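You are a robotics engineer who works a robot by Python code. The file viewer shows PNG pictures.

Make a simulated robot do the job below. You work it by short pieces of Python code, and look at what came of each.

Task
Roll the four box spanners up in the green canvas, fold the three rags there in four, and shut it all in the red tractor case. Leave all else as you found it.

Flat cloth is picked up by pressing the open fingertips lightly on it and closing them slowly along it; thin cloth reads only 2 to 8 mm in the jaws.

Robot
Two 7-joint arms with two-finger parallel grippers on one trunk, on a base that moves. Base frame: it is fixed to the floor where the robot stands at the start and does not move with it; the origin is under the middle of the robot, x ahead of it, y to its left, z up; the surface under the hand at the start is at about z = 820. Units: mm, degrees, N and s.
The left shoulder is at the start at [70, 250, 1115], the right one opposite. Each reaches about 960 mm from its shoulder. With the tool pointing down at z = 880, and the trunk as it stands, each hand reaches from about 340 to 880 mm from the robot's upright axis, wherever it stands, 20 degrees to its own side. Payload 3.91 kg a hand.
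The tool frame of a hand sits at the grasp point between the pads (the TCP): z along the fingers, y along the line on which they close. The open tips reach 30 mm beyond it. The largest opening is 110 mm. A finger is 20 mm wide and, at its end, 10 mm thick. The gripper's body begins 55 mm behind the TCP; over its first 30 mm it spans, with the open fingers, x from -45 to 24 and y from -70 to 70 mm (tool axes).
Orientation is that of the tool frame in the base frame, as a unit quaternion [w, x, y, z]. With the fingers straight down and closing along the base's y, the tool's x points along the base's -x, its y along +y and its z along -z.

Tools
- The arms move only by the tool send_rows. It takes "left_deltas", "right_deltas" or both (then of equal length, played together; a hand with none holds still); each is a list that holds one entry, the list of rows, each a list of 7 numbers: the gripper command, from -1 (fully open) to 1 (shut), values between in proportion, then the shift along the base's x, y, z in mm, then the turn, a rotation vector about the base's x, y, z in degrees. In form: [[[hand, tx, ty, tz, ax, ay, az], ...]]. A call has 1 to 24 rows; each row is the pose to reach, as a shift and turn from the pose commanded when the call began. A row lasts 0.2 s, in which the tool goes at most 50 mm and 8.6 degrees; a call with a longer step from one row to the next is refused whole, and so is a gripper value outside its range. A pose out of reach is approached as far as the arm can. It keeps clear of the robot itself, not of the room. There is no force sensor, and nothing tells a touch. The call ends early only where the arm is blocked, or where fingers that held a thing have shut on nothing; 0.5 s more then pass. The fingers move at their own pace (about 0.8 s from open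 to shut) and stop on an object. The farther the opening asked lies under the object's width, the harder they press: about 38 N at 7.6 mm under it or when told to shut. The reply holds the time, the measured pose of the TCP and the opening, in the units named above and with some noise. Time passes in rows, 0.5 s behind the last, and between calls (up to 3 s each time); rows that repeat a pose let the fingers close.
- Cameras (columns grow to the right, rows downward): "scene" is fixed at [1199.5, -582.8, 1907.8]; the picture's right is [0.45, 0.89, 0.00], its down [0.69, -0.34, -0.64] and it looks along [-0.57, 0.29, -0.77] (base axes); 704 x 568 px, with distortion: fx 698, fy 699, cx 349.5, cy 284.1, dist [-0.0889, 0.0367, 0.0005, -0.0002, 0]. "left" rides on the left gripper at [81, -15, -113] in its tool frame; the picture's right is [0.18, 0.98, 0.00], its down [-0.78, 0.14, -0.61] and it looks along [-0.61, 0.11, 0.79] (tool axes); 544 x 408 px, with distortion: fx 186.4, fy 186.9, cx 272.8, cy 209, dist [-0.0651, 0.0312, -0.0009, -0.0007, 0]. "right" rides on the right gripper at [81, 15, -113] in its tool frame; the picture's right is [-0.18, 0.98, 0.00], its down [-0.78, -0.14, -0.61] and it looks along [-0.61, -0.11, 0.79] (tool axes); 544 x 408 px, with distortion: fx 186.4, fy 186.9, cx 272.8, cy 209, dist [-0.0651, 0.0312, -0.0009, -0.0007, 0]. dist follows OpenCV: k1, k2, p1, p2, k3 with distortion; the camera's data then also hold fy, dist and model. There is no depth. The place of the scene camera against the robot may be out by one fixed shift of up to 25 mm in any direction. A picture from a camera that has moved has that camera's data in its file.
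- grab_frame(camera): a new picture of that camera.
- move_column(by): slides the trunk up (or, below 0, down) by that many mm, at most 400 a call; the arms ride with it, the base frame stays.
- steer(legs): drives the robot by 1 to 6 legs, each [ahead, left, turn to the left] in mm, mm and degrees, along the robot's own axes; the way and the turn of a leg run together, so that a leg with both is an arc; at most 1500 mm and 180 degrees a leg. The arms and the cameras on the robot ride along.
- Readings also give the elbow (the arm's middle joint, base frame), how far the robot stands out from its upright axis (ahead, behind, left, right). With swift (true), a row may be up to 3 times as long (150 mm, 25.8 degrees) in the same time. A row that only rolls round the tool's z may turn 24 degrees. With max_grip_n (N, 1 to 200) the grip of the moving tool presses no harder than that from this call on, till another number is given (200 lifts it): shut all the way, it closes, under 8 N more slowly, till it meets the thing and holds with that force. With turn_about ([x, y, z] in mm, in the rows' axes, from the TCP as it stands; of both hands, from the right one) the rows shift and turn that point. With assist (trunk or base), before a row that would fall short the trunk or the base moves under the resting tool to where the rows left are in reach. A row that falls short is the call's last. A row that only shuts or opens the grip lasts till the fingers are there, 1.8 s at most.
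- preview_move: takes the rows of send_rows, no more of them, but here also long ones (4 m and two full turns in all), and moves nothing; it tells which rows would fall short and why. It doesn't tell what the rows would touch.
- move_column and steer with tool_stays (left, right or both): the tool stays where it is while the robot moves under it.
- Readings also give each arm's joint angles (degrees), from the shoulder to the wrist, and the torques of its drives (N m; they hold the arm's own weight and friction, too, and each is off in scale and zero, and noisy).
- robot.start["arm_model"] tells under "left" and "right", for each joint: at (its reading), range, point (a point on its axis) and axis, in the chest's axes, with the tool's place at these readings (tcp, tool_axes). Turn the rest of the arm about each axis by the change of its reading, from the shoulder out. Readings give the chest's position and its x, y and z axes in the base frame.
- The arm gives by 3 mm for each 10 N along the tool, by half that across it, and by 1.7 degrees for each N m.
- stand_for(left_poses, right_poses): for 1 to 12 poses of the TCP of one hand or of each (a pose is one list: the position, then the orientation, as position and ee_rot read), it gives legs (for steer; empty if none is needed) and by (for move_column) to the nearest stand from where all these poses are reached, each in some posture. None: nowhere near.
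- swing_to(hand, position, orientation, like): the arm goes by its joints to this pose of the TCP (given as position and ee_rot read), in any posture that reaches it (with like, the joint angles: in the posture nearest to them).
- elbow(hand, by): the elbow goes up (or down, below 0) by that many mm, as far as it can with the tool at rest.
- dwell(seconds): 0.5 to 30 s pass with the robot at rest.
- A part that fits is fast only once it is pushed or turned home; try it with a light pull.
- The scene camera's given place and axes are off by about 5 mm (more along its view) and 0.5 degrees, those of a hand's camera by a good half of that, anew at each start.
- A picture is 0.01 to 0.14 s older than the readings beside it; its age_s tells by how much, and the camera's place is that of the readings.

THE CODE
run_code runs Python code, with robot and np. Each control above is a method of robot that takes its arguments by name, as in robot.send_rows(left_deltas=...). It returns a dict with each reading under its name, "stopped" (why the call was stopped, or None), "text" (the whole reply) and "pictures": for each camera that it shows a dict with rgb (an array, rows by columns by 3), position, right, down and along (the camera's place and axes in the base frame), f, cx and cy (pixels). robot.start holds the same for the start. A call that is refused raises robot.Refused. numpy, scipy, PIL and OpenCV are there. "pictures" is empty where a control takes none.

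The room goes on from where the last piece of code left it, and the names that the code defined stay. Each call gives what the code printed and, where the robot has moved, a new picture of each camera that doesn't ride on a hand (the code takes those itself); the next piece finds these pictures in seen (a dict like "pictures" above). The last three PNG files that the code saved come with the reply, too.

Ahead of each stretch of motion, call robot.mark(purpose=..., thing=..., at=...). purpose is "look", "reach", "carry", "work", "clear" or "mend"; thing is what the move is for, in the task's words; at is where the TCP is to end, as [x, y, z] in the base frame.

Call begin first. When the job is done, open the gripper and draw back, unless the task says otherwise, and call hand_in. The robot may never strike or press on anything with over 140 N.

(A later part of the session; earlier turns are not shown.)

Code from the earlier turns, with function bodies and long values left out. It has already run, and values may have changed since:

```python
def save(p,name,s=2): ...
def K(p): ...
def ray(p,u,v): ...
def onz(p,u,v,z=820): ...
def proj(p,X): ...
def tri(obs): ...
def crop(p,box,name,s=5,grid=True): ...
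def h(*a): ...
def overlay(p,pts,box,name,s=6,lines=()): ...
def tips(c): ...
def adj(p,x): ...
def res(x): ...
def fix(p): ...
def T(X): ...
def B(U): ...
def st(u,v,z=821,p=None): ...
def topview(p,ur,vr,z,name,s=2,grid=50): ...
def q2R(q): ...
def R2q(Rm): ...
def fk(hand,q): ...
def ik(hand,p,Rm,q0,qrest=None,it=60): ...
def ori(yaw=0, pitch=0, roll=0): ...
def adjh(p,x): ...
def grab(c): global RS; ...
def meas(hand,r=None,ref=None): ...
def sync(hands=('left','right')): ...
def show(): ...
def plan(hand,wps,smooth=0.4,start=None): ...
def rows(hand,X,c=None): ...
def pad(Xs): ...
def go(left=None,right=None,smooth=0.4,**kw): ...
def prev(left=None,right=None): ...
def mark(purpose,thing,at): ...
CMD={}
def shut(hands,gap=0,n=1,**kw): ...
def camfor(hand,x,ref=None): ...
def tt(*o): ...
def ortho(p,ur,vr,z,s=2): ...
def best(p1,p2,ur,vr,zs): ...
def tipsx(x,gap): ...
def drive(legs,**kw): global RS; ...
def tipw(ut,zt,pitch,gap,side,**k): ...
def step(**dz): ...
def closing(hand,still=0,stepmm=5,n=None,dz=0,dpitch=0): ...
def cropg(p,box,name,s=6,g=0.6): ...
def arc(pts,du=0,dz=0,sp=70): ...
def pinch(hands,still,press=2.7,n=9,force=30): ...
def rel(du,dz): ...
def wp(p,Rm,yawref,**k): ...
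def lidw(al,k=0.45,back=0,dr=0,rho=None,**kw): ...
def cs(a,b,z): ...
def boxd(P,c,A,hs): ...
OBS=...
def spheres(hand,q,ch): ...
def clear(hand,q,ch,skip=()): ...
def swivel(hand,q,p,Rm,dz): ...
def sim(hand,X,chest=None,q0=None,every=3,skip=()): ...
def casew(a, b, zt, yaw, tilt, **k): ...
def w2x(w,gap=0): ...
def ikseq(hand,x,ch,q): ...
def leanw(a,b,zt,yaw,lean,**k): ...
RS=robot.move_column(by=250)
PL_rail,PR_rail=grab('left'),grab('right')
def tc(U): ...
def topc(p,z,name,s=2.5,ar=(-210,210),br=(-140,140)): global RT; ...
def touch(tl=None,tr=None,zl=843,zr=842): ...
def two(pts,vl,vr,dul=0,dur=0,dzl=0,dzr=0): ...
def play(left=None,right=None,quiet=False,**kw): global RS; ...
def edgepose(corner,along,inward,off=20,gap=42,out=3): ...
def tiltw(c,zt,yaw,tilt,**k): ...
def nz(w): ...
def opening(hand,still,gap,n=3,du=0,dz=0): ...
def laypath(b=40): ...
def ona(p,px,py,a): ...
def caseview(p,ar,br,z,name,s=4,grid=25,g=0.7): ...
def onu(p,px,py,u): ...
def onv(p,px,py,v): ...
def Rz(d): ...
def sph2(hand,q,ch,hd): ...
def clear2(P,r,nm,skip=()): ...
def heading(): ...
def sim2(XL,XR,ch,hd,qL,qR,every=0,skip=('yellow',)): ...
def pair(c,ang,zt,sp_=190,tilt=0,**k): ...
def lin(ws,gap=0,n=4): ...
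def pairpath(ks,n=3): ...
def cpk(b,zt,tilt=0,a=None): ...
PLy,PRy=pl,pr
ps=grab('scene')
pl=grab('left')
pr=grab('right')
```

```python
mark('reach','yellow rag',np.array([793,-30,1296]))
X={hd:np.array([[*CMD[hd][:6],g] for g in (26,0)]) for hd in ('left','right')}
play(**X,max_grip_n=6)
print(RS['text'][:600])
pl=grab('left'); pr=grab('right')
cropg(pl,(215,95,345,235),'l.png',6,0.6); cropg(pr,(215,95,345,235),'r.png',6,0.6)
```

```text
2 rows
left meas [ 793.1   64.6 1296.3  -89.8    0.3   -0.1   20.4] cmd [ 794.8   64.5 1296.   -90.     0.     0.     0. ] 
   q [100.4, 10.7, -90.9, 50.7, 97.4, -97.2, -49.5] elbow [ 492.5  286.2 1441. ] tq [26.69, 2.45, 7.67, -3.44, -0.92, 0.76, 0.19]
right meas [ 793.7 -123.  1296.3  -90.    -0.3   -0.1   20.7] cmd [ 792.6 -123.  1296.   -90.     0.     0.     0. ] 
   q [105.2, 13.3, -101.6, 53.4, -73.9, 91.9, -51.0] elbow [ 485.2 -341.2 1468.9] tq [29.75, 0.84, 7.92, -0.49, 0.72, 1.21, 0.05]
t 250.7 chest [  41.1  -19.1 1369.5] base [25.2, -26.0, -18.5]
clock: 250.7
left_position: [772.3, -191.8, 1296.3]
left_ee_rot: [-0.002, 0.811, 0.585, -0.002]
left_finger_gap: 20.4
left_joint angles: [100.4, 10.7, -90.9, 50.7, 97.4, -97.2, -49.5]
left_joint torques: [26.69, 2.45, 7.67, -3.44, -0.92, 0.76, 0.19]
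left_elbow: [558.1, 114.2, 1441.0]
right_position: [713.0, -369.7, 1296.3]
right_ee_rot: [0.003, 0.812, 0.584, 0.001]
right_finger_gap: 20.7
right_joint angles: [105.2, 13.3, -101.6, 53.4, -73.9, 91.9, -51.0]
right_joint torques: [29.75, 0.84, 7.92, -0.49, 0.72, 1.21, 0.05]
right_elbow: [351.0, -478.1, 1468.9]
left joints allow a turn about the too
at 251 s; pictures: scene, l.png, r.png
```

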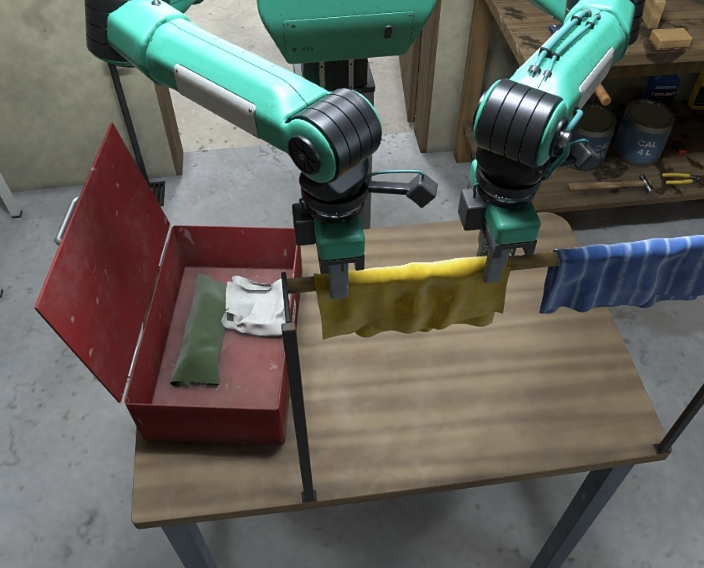

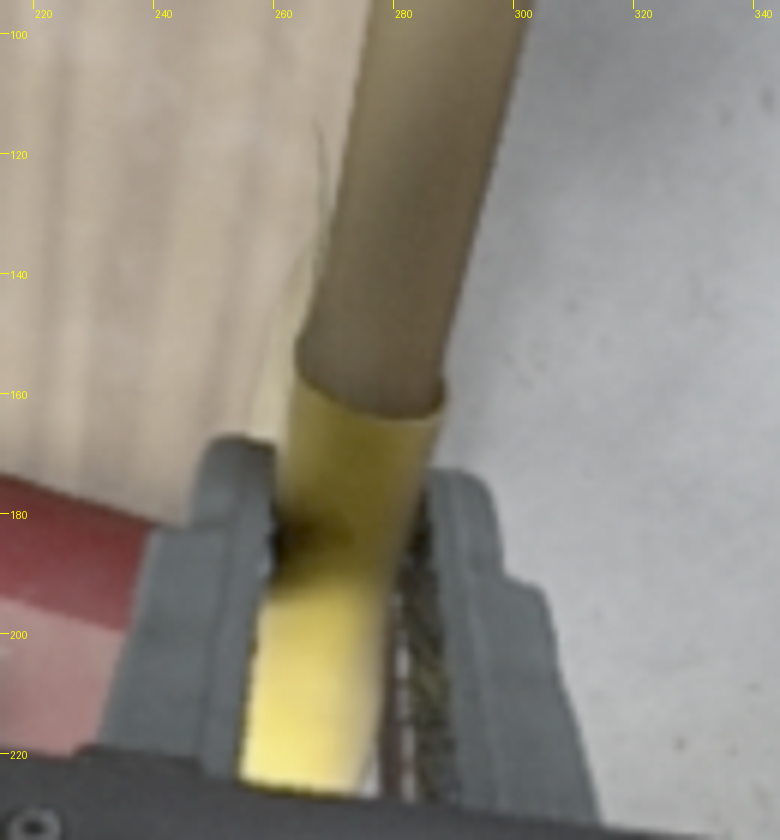

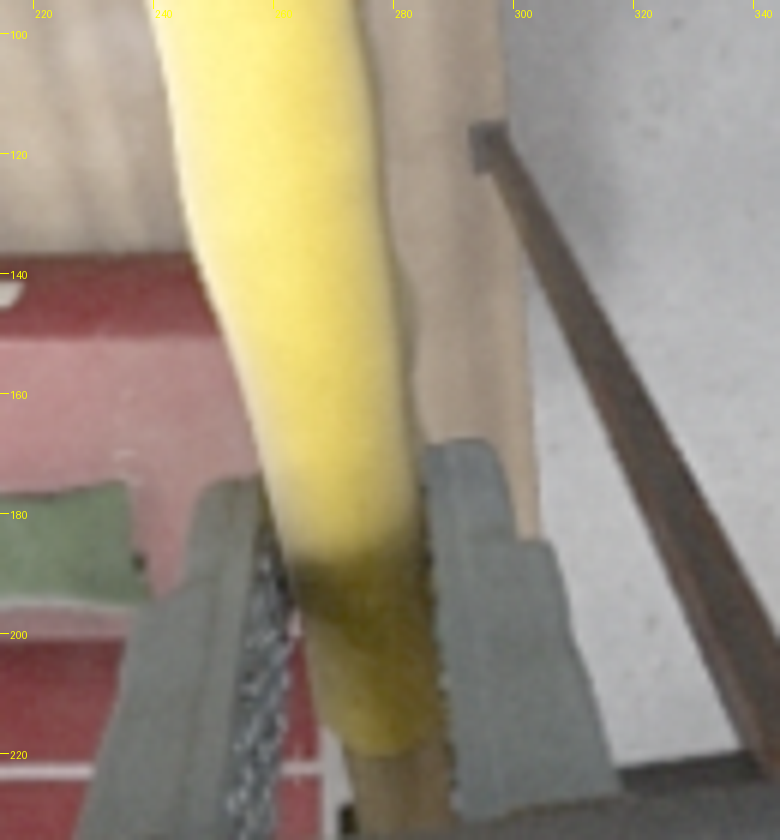

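```python
mark('carry','yellow rag',np.array([793,-30,1320]))
X={}
for hd,u in (('left',793.2),('right',793.6)):
    c=CMD[hd].copy(); c[0]=u
    X[hd]=np.array([c+np.array([0,0,2.2*k,0,0,0,0]) for k in range(1,12)])
play(**X,max_grip_n=8.5)
pl=grab('left'); pr=grab('right'); ps=grab('scene')
cropg(pl,(215,95,345,235),'l.png',6,0.7); cropg(pr,(215,95,345,235),'r.png',6,0.7); cropg(ps,(290,190,560,350),'c.png',4,0.8)
```

```text
11 rows
left meas [ 793.    63.9 1320.6  -90.     0.1   -0.2    2.4] cmd [ 793.2   64.5 1320.2  -90.     0.     0.     0. ] 
   q [101.9, 10.0, -89.8, 48.8, 97.5, -99.1, -50.6] elbow [ 491.1  280.5 1451.7] tq [26.46, 2.18, 7.42, -2.39, -0.05, -0.1, -0.03]
right meas [ 791.9 -122.8 1321.2  -90.    -0.1    0.2    2. ] cmd [ 793.6 -123.  1320.2  -90.     0.     0.     0. ] 
   q [106.6, 12.5, -100.8, 51.4, -73.0, 94.3, -51.8] elbow [ 483.3 -335.5 1478.9] tq [28.0, 1.0, 7.14, -2.86, -0.24, -0.46, -0.02]
t 253.6 chest [  39.9  -19.4 1369.5] base [25.1, -25.9, -18.5]
at 254 s; pictures: scene, l.png, r.png, c.png
```

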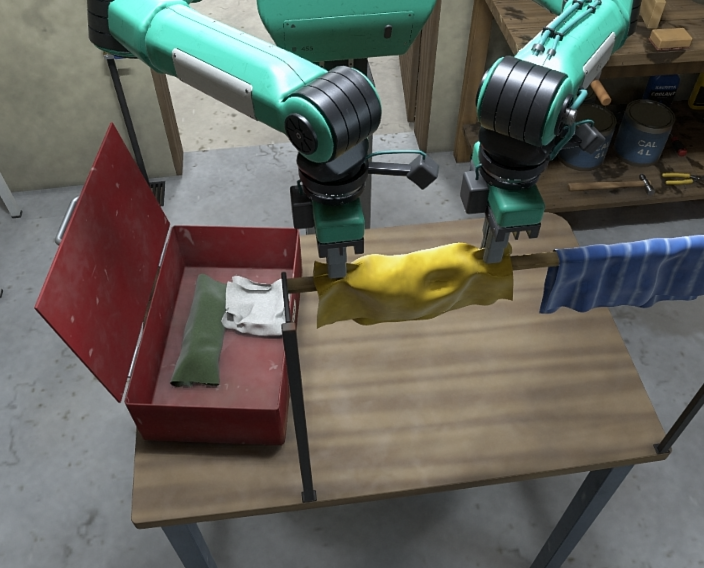

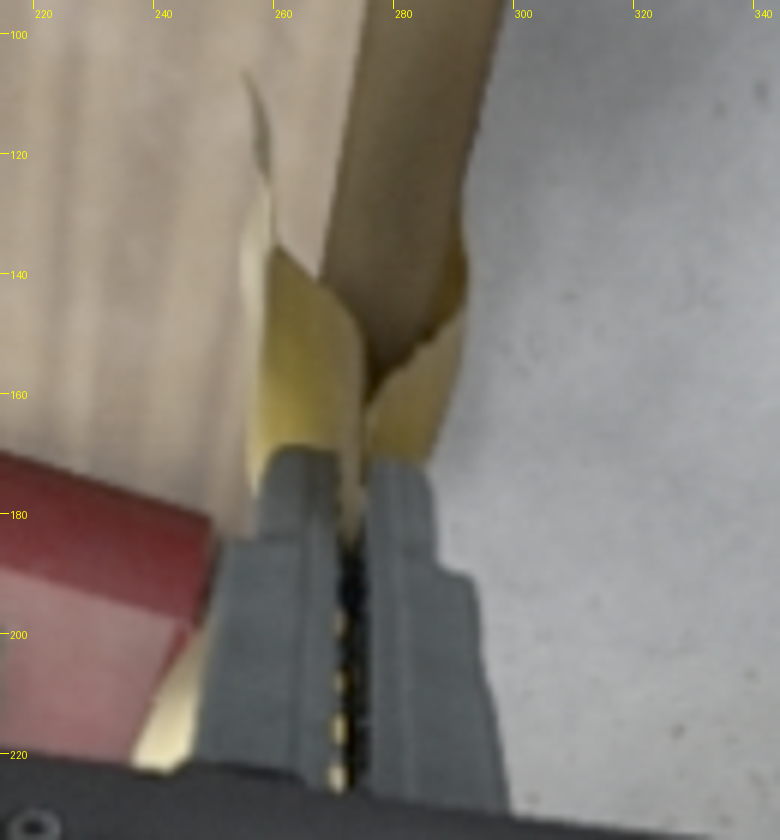

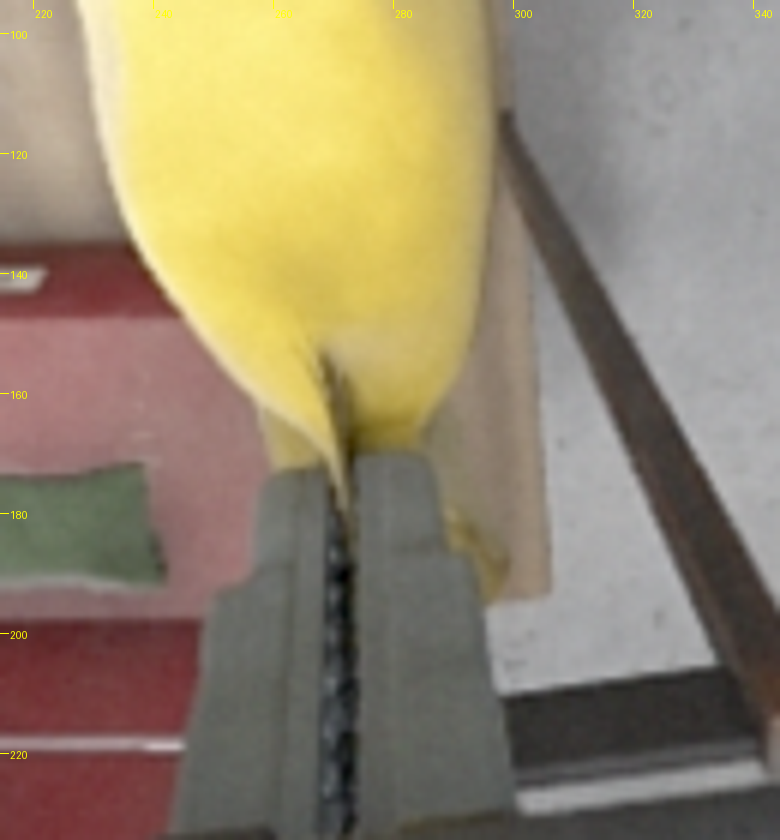

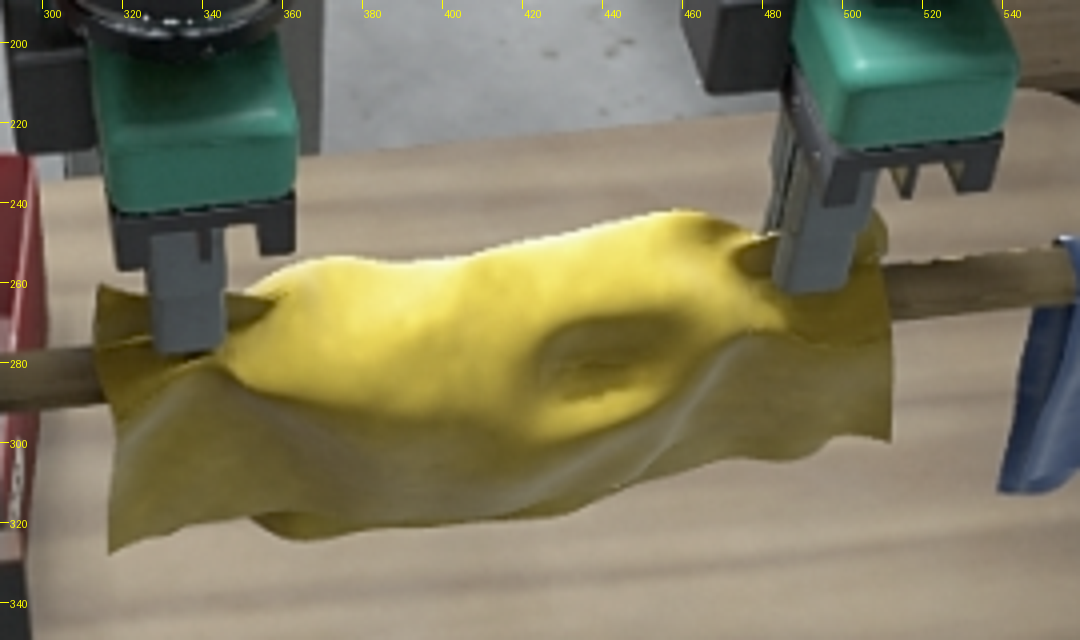

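```python
def pw(c,ang,zt,spc,tilt=0,**k):
    return pair(c,ang,zt,sp_=spc,tilt=tilt,**k)
Ws=[pw((793,-29),0,1300,188,t=0.4),pw((788,-29),0,1375,193,sp=130),pw((745,-29),0,1400,195,sp=130),pw((660,-29),0,1385,195,sp=150),pw((580,-29),0,1345,195,sp=150)]
XL=plan('left',[w[0] for w in Ws],smooth=0.5); XR=plan('right',[w[1] for w in Ws],smooth=0.5)
r,_,_=sim2(XL,XR,T(RS['chest position']),0,RS['left_joint angles'],RS['right_joint angles'],skip=('yellow','rod')); print(r,len(XL),len(XR)); prev(XL,XR)
mark('carry','yellow rag',np.array([580,-29,1375]))
play(XL,XR,max_grip_n=30)
pl=grab('left'); pr=grab('right'); ps=grab('scene')
save(pl,'l.png'); save(pr,'r.png'); cropg(ps,(270,80,520,260),'c.png',4,0.8)
```

```text
{'left': [(125, 'blue', 'body', 0), 0, 8], 'right': [(95, 'brR', 'box', 0), 0, 13], 'self': (37, 'flange', 'cam', 1)} 16 16
every row is in reach
16 rows
left meas [ 579.5   68.7 1375.7  -90.     0.2   -0.3    2. ] cmd [ 580.    68.5 1375.   -90.     0.     0.     0. ] 
   q [111.6, 29.0, -88.4, 98.0, 110.7, -98.8, -19.1] elbow [ 436.7  407.6 1503. ] tq [20.68, 0.68, 10.02, -4.03, 0.17, -0.27, -0.03]
right meas [ 579.2 -127.  1375.5  -90.     0.3    0.     2. ] cmd [ 580.  -126.5 1375.   -90.     0.     0.     0. ] 
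   q [118.6, 31.4, -97.5, 99.4, -64.9, 93.6, -22.7] elbow [ 414.2 -459.9 1536.2] tq [22.13, -0.5, 9.65, -3.59, -0.04, -0.09, 0.04]
t 257.8 chest [  39.1  -19.6 1369.8] base [25.1, -26.0, -18.5]
at 259 s; pictures: scene, l.png, r.png, c.png
```

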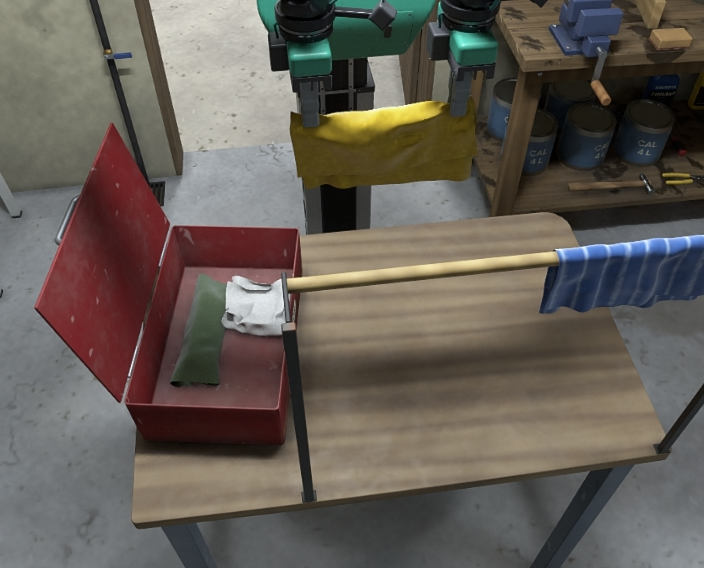

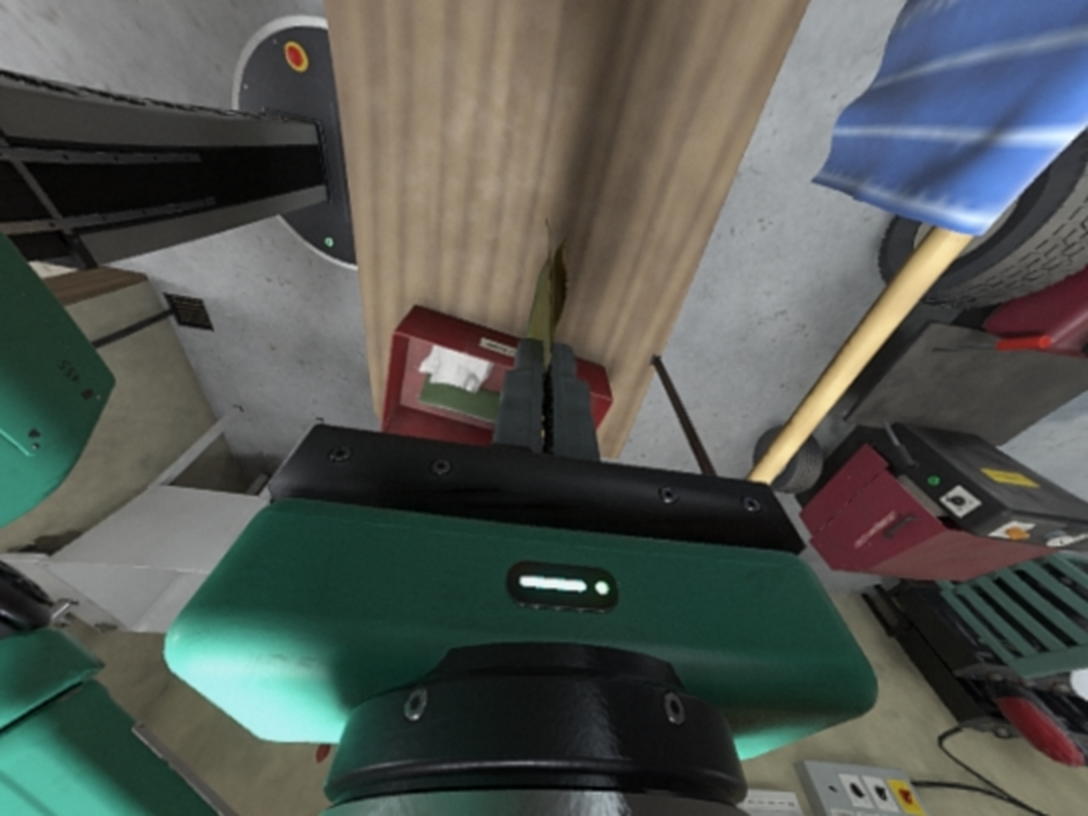

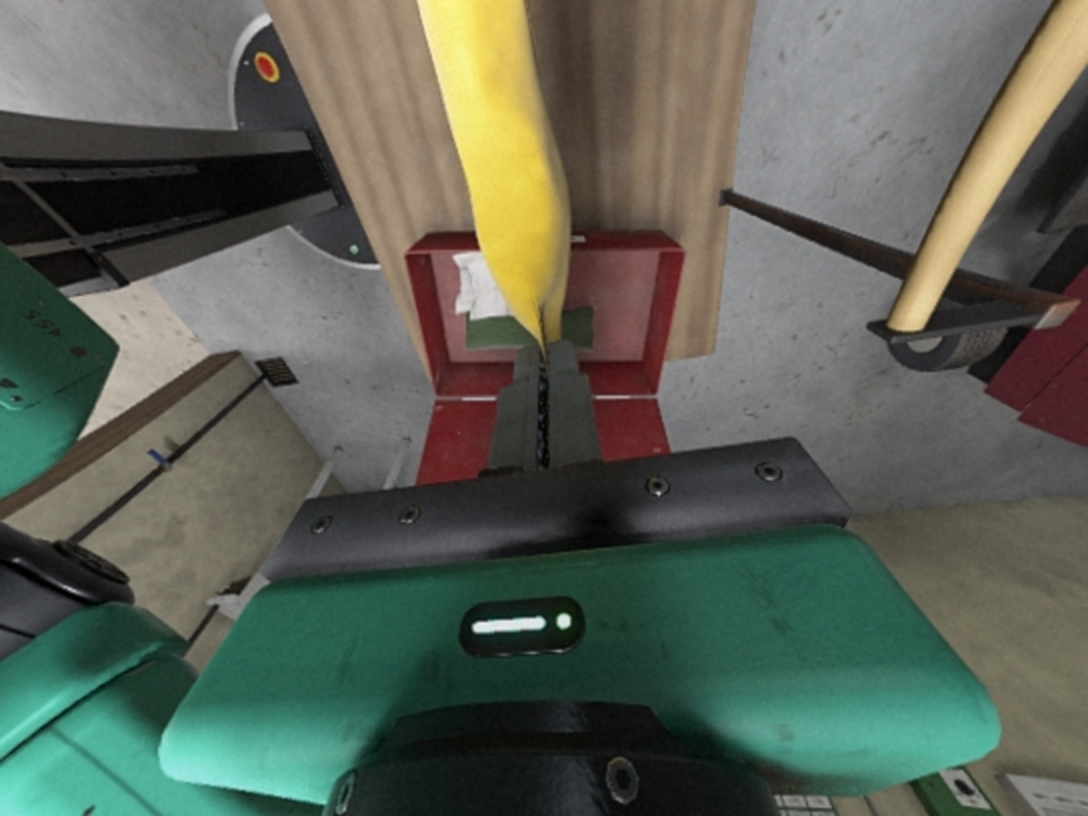

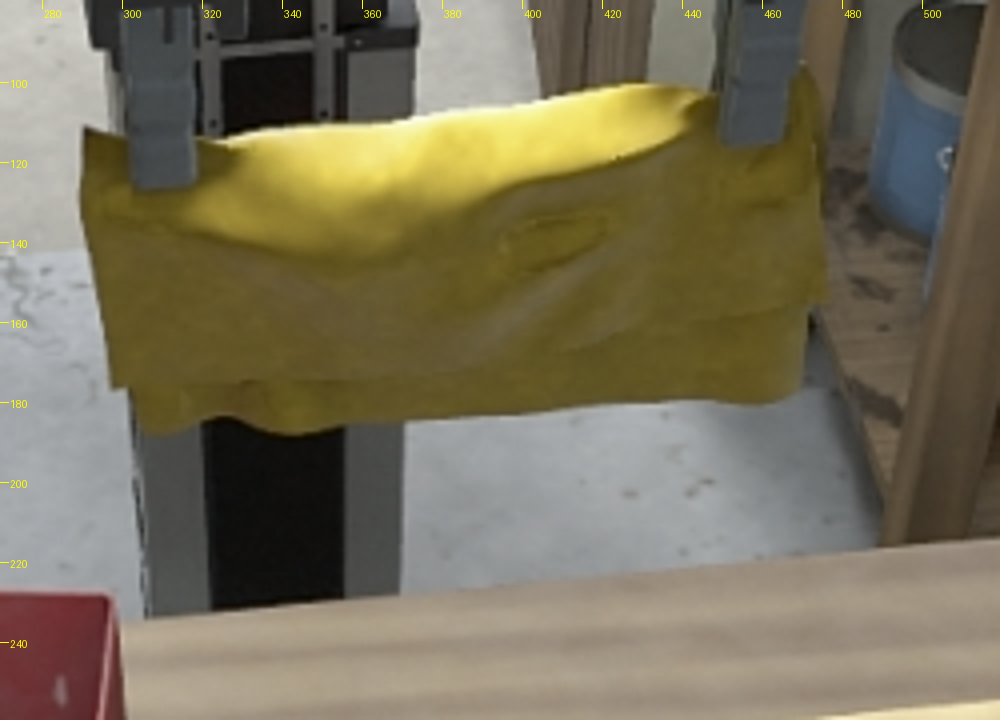

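```python
for nm,q in [('topR',(290.5,111.5)),('topL',(470,95)),('farR',(297.5,176.5)),('farM',(380,173)),('farL',(476,155)),('nearR',(306,188)),('nearM',(380,183.5)),('nearL',(466,179)),('tipR',(310,126.5)),('tipL',(457.5,116))]:
    print(nm,onu(ps,*q,580).round(),onu(ps,*q,590).round())
cropg(pl,(245,95,305,185),'l.png',10,0.7)
print(tt((ps,476,155),(pl,282.5,119.5)), tt((ps,469,176),(pl,273.5,108.5)))
```

```text
topR [ 580. -151. 1359.] [ 590. -152. 1367.]
topL [ 580.   81. 1363.] [ 590.   78. 1370.]
farR [ 580. -148. 1251.] [ 590. -149. 1259.]
farM [ 580.  -33. 1243.] [ 590.  -35. 1252.]
farL [ 580.  103. 1261.] [ 590.  100. 1270.]
nearR [ 580. -138. 1228.] [ 590. -138. 1237.]
nearM [ 580.  -32. 1224.] [ 590.  -34. 1233.]
nearL [ 580.   95. 1218.] [ 590.   91. 1227.]
tipR [ 580. -128. 1334.] [ 590. -128. 1341.]
tipL [ 580.   69. 1331.] [ 590.   65. 1339.]
(array([ 585.6,  101.6, 1265.8]), [0.3, 0.3]) (array([ 574.6,  101.7, 1217.3]), [1.3, 1.3])
at 259 s; pictures: l.png
```

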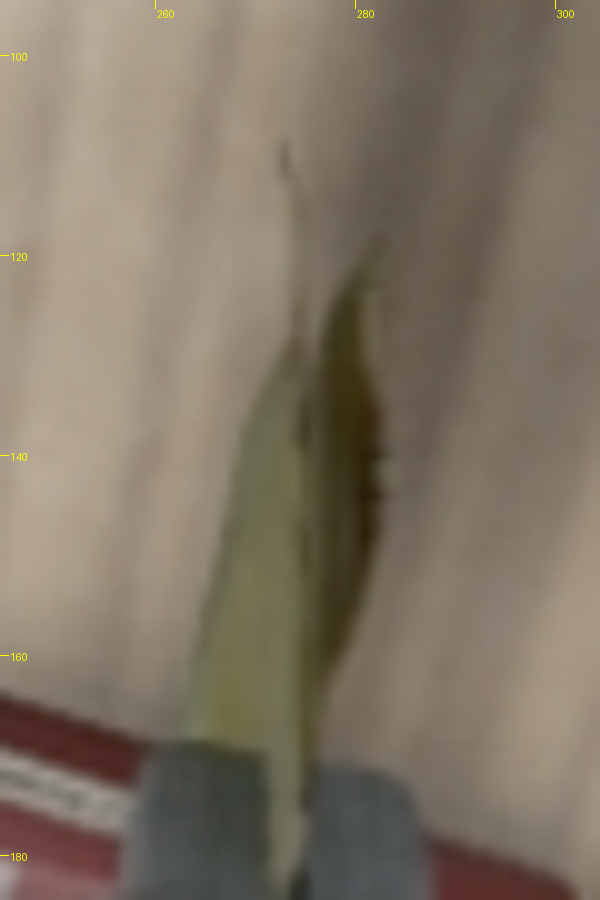

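```python
def basepose():
    x,y,th=RS['robot x, y, heading']; p=T([x,y,0]); return p[0],p[1],th+18.6
def legto(u,v,hd):
    u0,v0,h0=basepose(); d=Rz(-h0)@np.array([u-u0,v-v0,0]); th=np.radians(hd-h0)
    if abs(th)<1e-3: return [round(d[0]),round(d[1]),0]
    M=np.array([[np.sin(th),-(1-np.cos(th))],[1-np.cos(th),np.sin(th)]])/th
    x=np.linalg.solve(M,d[:2]); return [round(float(x[0])),round(float(x[1])),round(float(hd-h0),1)]
print(basepose(),legto(50,85,-45))
hd=-45; ch=np.array([54,78,1369.]); c=ch+Rz(hd)@np.array([541,-9.5,0])
XL,XR=pairpath([[c[0],c[1],hd,1345,0],[*cs(-20,50,0)[:2],-90,1160,0],cpk(70,1040,a=7),cpk(102,955,a=7),cpk(40,885,a=7),cpk(-18,845,a=7)])
r,qa,qb=sim2(XL,XR,ch,hd,RS['left_joint angles'],RS['right_joint angles'],skip=('yellow',)); print(r)
mark('carry','yellow rag',np.array([c[0],c[1],1375]))
drive([legto(50,85,-45)])
show(); print(basepose())
```

```text
(np.float64(32.081929132990425), np.float64(-16.63609999686767), 0.10000000000000142) [-23, 103, -45.1]
{'left': [(25, 'blue', 'elbow', 8), 0, 19], 'right': [(22, 'lid', 'fore', 14), 0, 19], 'self': (39, 'flange', 'cam', 0)}
left meas [ 505.1 -231.2 1375.2 -134.     0.4   -0.1    2. ] cmd [ 505.1 -231.2 1375.2 -134.     0.4   -0.1    0. ] 
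   q [111.6, 28.9, -88.4, 98.0, 110.7, -98.8, -19.0] elbow [ 637.7  111.2 1503.1] tq [19.88, 0.69, 9.73, -3.64, 0.0, -0.05, 0.04]
right meas [ 368.6 -371.3 1375.7 -134.     0.1    0.2    2. ] cmd [ 368.6 -371.3 1375.7 -134.     0.1    0.2    0. ] 
   q [118.6, 31.4, -97.5, 99.4, -64.8, 93.6, -22.7] elbow [  18.2 -496.1 1536.1] tq [22.96, -0.84, 9.34, -3.42, -0.1, -0.16, 0.09]
t 261.5 chest [  55.5   81.5 1369.6] base [74.4, 63.6, -62.8]
(np.float64(50.22815763335593), np.float64(84.00864348838606), -44.199999999999996)
at 262 s; pictures: scene
```

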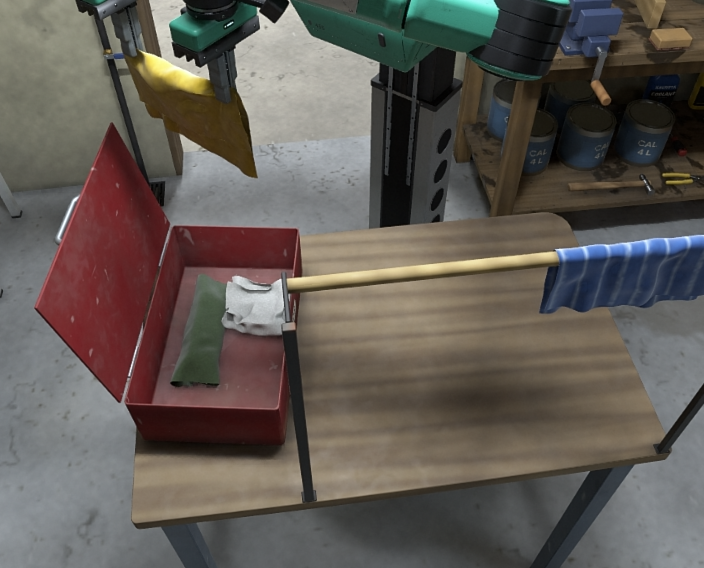

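```python
c,A,hs=OBS['rod']; OBS['rod']=(np.array([793,122,1275.]),A,hs)
c,A,hs=OBS['blue']; OBS['blue']=(np.array([793,272,1210.]),A,np.array([26,128,77.]))
c,A,hs=OBS['brR']; OBS['brR']=(np.array([822,-181,1275.]),A,hs)
c,A,hs=OBS['postR']; OBS['postR']=(np.array([857,-181,1050.]),A,hs)
OBS_y=OBS.pop('yellow')
def here(): return T(RS['chest position']),basepose()[2],RS['left_joint angles'],RS['right_joint angles']
def simh(XL,XR,every=0,skip=()):
    ch,hd,qa,qb=here(); r,qa,qb=sim2(XL,XR,ch,hd,qa,qb,every=every,skip=skip); print(r); return qa,qb
def elbw(hand,q):
    ch,hd,_,_=here(); return Rz(hd)@fk(hand,q)[2][3]+ch
def cpw(a,b,zt,ang=-99.8,tilt=0,spc=195,zr=None,**k):
    p=pair(cs(a,b,0)[:2],ang,zt,sp_=spc,tilt=tilt,**k)
    if zr is not None: p[1]['z']+=zr-zt
    return p
def plan2(Ws,smooth=0.4):
    # common timing for both hands
    cur=[CMD['left'],CMD['right']]; L=[];R=[]
    for w in Ws:
        t=0
        for i in (0,1):
            n=cur[i].copy()
            for j,k in enumerate(['u','v','z','yaw','pitch','roll','gap']):
                if k in w[i]: n[j]=w[i][k]
            t=max(t,np.linalg.norm(n[:3]-cur[i][:3])/w[i].get('sp',220),np.abs(n[3:6]-cur[i][3:6]).max()/36,w[i].get('t',0)); cur[i]=n
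        L.append({**w[0],'t':t,'sp':1e4}); R.append({**w[1],'t':t,'sp':1e4})
    return plan('left',L,smooth),plan('right',R,smooth)
print(tc((CMD['left'][:3]+CMD['right'][:3])/2))
Ws=[cpw(-70,25,1290,-62),cpw(-40,40,1225,-80),cpw(-15,55,1150,-95),cpw(7,80,1050,sp=170),cpw(7,102,975,sp=110)]
XL,XR=plan2(Ws,0.5)
W2=[cpw(7,102,952),cpw(7,45,893,zr=905),cpw(7,-18,840,zr=862)]
XL2=lin([XL[-1]]+[w[0] for w in W2]); XR2=lin([XR[-1]]+[w[1] for w in W2])
qa,qb=simh(XL,XR,every=3); print(elbw('left',qa),elbw('right',qb))
qa,qb=simh(np.vstack([XL,XL2]),np.vstack([XR,XR2])); print(elbw('left',qa),elbw('right',qb))
print([round(float(np.linalg.norm(a[:3]-b[:3])),1) for a,b in zip(XL,XR)])
prev(XL,XR)
```

```text
[-103.2  -20.1 1375.4]
0  l [111.  29. -89.  98. 110. -99. -21.] e0 (169, 'blue', 'elbow') r [118.  31. -98.  99. -65.  93. -21.] e0 (247, 'lid', 'body') 45
3  l [105.  34. -90.  97. 103. -96. -46.] e0 (123, 'blue', 'elbow') r [ 116.   24. -102.  103.  -67.   84.    5.] e0 (209, 'lid', 'body') 42
6  l [ 97.  34. -93.  91.  96. -91. -74.] e0 (80, 'brR', 'cam') r [ 112.   16. -108.  103.  -71.   74.   33.] e0 (178, 'lid', 'body') 42
9  l [ 89.  34. -96.  86.  90. -83. -91.] e0 (48, 'blue', 'elbow') r [ 104.    6. -114.   99.  -78.   66.   50.] e0 (185, 'lid', 'body') 44
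12  l [ 83.  35. -99.  84.  86. -77. -96.] e0 (30, 'blue', 'elbow') r [  98.    1. -119.   93.  -83.   61.   55.] e0 (152, 'lid', 'fore') 44
15  l [  80.   35. -100.   83.   83.  -73.  -96.] e0 (26, 'blue', 'elbow') r [  94.   -2. -121.   91.  -86.   59.   56.] e0 (121, 'wallL', 'box') 44
16  l [  80.   35. -100.   83.   83.  -73.  -96.] e0 (26, 'blue', 'elbow') r [  94.   -2. -121.   91.  -86.   59.   56.] e0 (120, 'wallL', 'box') 44
{'left': [(26, 'blue', 'elbow', 14), 0, 16], 'right': [(120, 'wallL', 'box', 16), 0, 21], 'self': (42, 'box', 'cam', 5)}
[ 665.3  137.1 1306.2] [ 237.1 -398.4 1386.6]
{'left': [(26, 'blue', 'elbow', 14), 0, 16], 'right': [(27, 'lid', 'fore', 28), 0, 19], 'self': (36, 'wrist', 'cam', 28)}
[ 574.6   -6.3 1218.1] [ 196.1 -436.4 1316. ]
[194.9, 193.4, 192.8, 192.6, 192.6, 192.6, 193.0, 193.7, 194.6, 194.8, 194.9, 195.0, 195.0, 195.0, 195.0, 195.0, 195.0]
every row is in reach
at 262 s; pictures: scene
```

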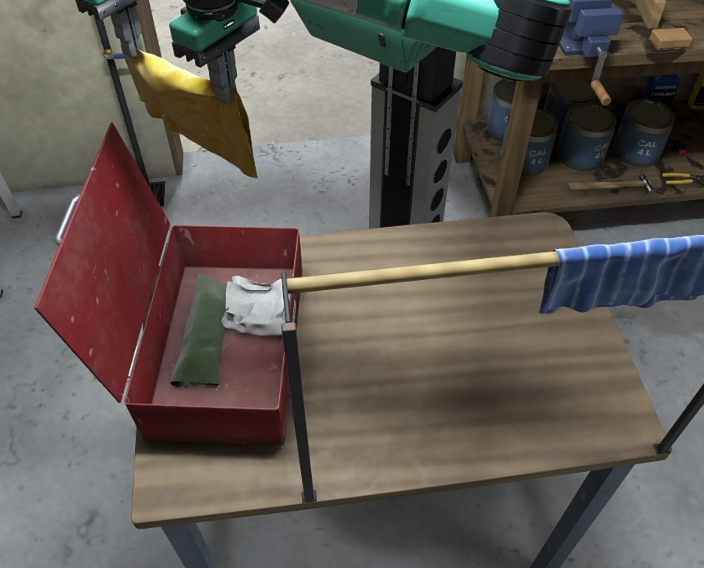

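```python
mark('carry','yellow rag',cs(7,102,1005))
play(XL,XR)
print(T(RS['left_elbow']),T(RS['right_elbow']))
pl=grab('left'); pr=grab('right'); ps=grab('scene')
save(pl,'l.png'); save(pr,'r.png'); cropg(ps,(150,200,350,420),'c.png',4,0.8)
```

```text
17 rows
left meas [ 663.  -216.2 1005.2 -189.8    0.2    0.1    2. ] cmd [ 662.3 -216.3 1005.  -189.8    0.     0.     0. ] 
   q [80.0, 35.1, -100.3, 83.5, 83.3, -73.1, -95.8] elbow [ 662.9  140.7 1308.1] tq [23.5, 2.25, 9.74, -0.91, 0.06, -0.17, -0.03]
right meas [ 471.  -183.6 1005.2 -189.9   -0.    -0.3    2. ] cmd [ 470.2 -183.1 1005.  -189.8    0.     0.     0. ] 
   q [94.0, -1.6, -120.9, 91.7, -86.9, 59.0, 57.5] elbow [ 235.8 -399.6 1388. ] tq [24.31, 1.68, 9.17, -0.44, -0.02, -0.13, 0.03]
t 265.8 chest [  56.7   82.2 1369.9] base [74.3, 63.5, -62.7]
[ 662.9  140.7 1308.1] [ 235.8 -399.6 1388. ]
at 266 s; pictures: scene, l.png, r.png, c.png
```

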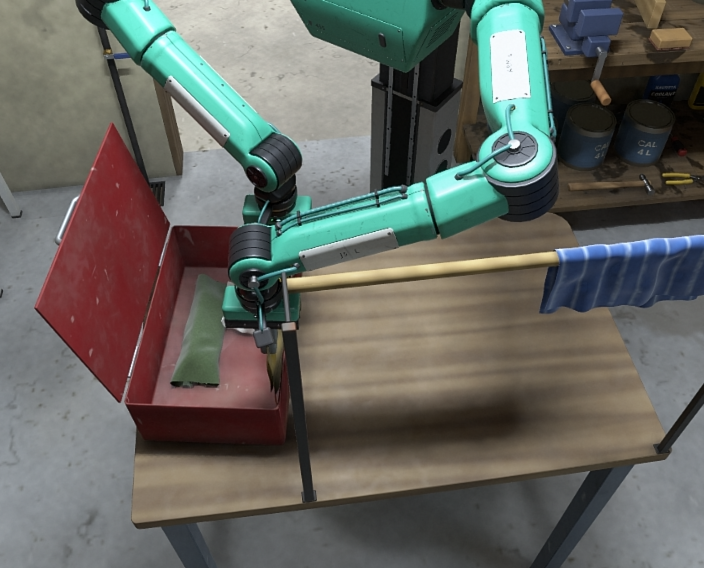

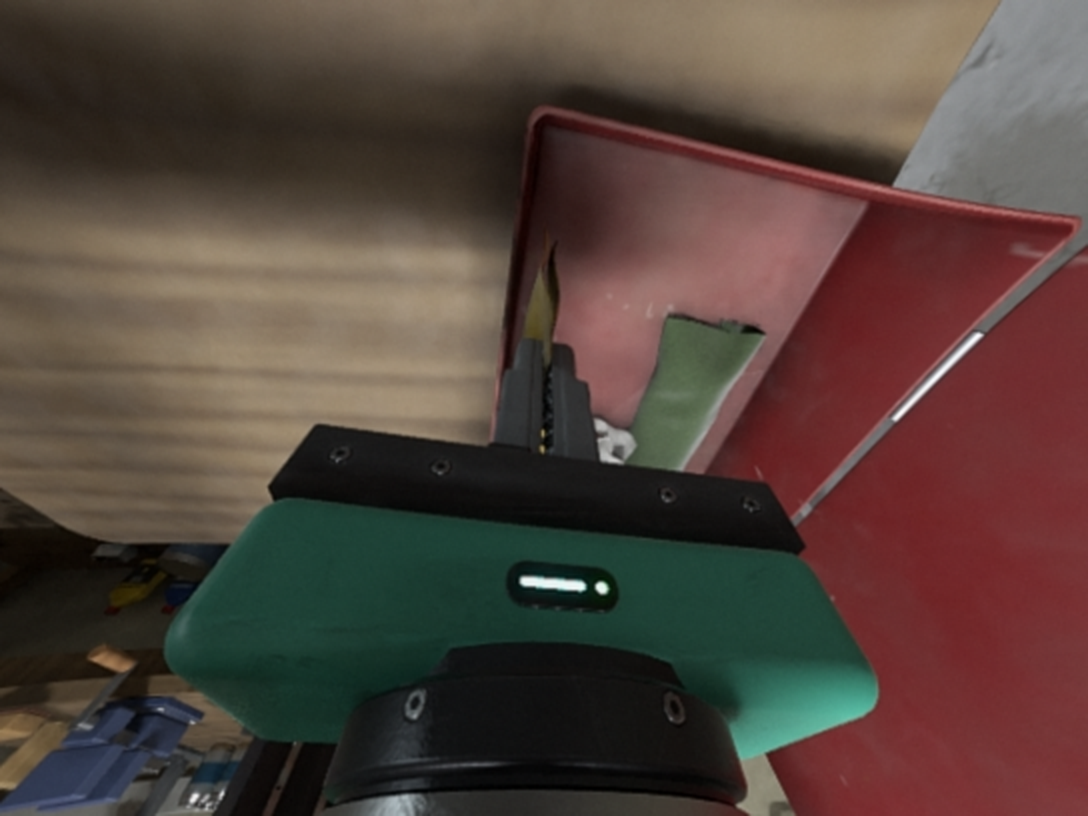

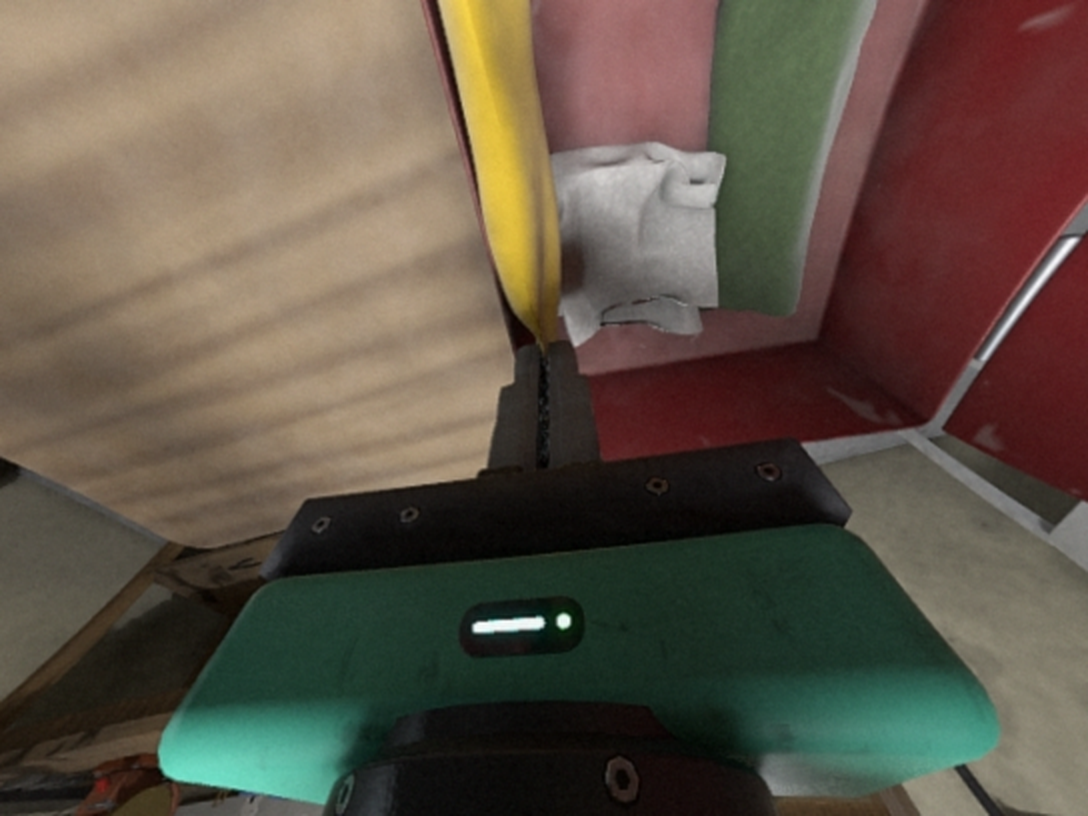

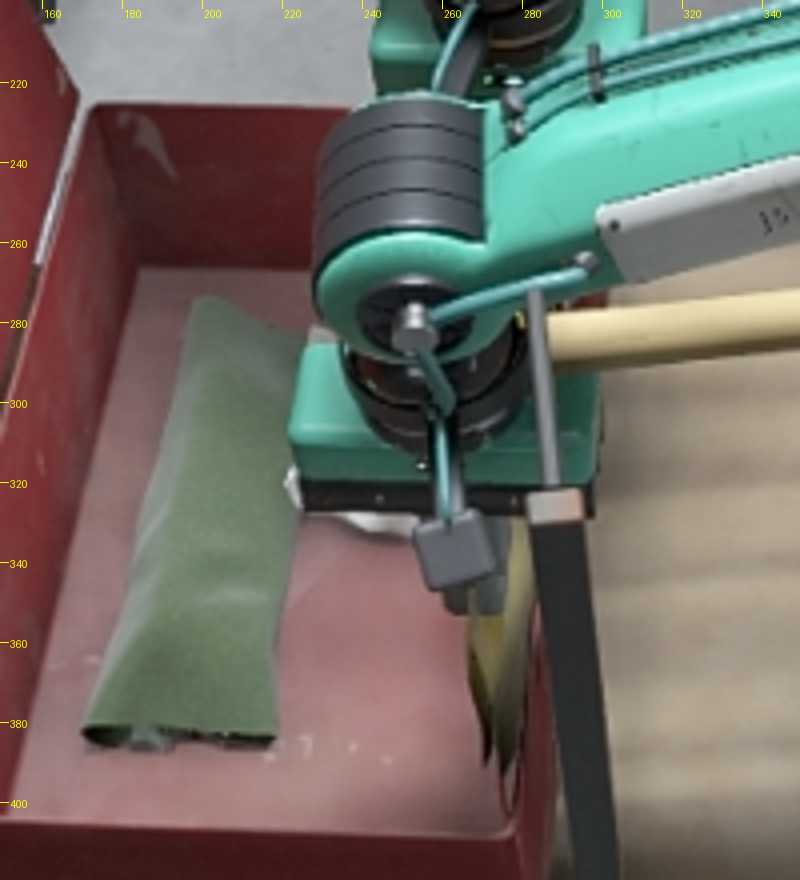

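```python
Ws=[cpw(7,102,956,sp=60),cpw(7,88,937,zr=940,sp=60),cpw(7,42,893,zr=902,sp=70),cpw(7,-16,842,zr=862,sp=60)]
XL,XR=plan2(Ws,0.4); simh(XL,XR); prev(XL,XR)
mark('carry','yellow rag',cs(7,-16,875))
play(XL,XR)
pl=grab('left'); pr=grab('right'); ps=grab('scene')
a=caseview(pl,(-30,200),(-80,140),824,'a.png'); b=caseview(pr,(-200,60),(-80,140),835,'b.png'); cropg(ps,(150,230,330,420),'c.png',5,0.7)
```

```text
{'left': [(25, 'blue', 'elbow', 0), 0, 33], 'right': [(27, 'lid', 'fore', 15), 0, 19], 'self': (37, 'wrist', 'cam', 16)}
every row is in reach
17 rows
left meas [ 642.4 -332.7  871.9 -189.6   -0.1    0.     2. ] cmd [ 642.3 -332.6  872.  -189.8    0.     0.     0. ] 
   q [68.3, 10.7, -99.7, 46.5, 82.8, -65.4, -106.6] elbow [ 577.7    1.  1221. ] tq [25.63, 1.47, 6.19, -0.07, -0.09, -0.04, -0.01]
right meas [ 450.9 -299.5  892.3 -189.8    0.1   -0.2    2. ] cmd [ 450.1 -299.4  892.  -189.8    0.     0.     0. ] 
   q [84.1, 5.9, -128.0, 81.0, -90.9, 51.2, 43.5] elbow [ 196.4 -435.9 1317.9] tq [25.39, 0.04, 7.99, -0.54, -0.07, -0.14, 0.04]
t 270.2 chest [  56.1   80.9 1370.5] base [74.3, 63.5, -62.7]
at 270 s; pictures: scene, a.png, b.png, c.png
```

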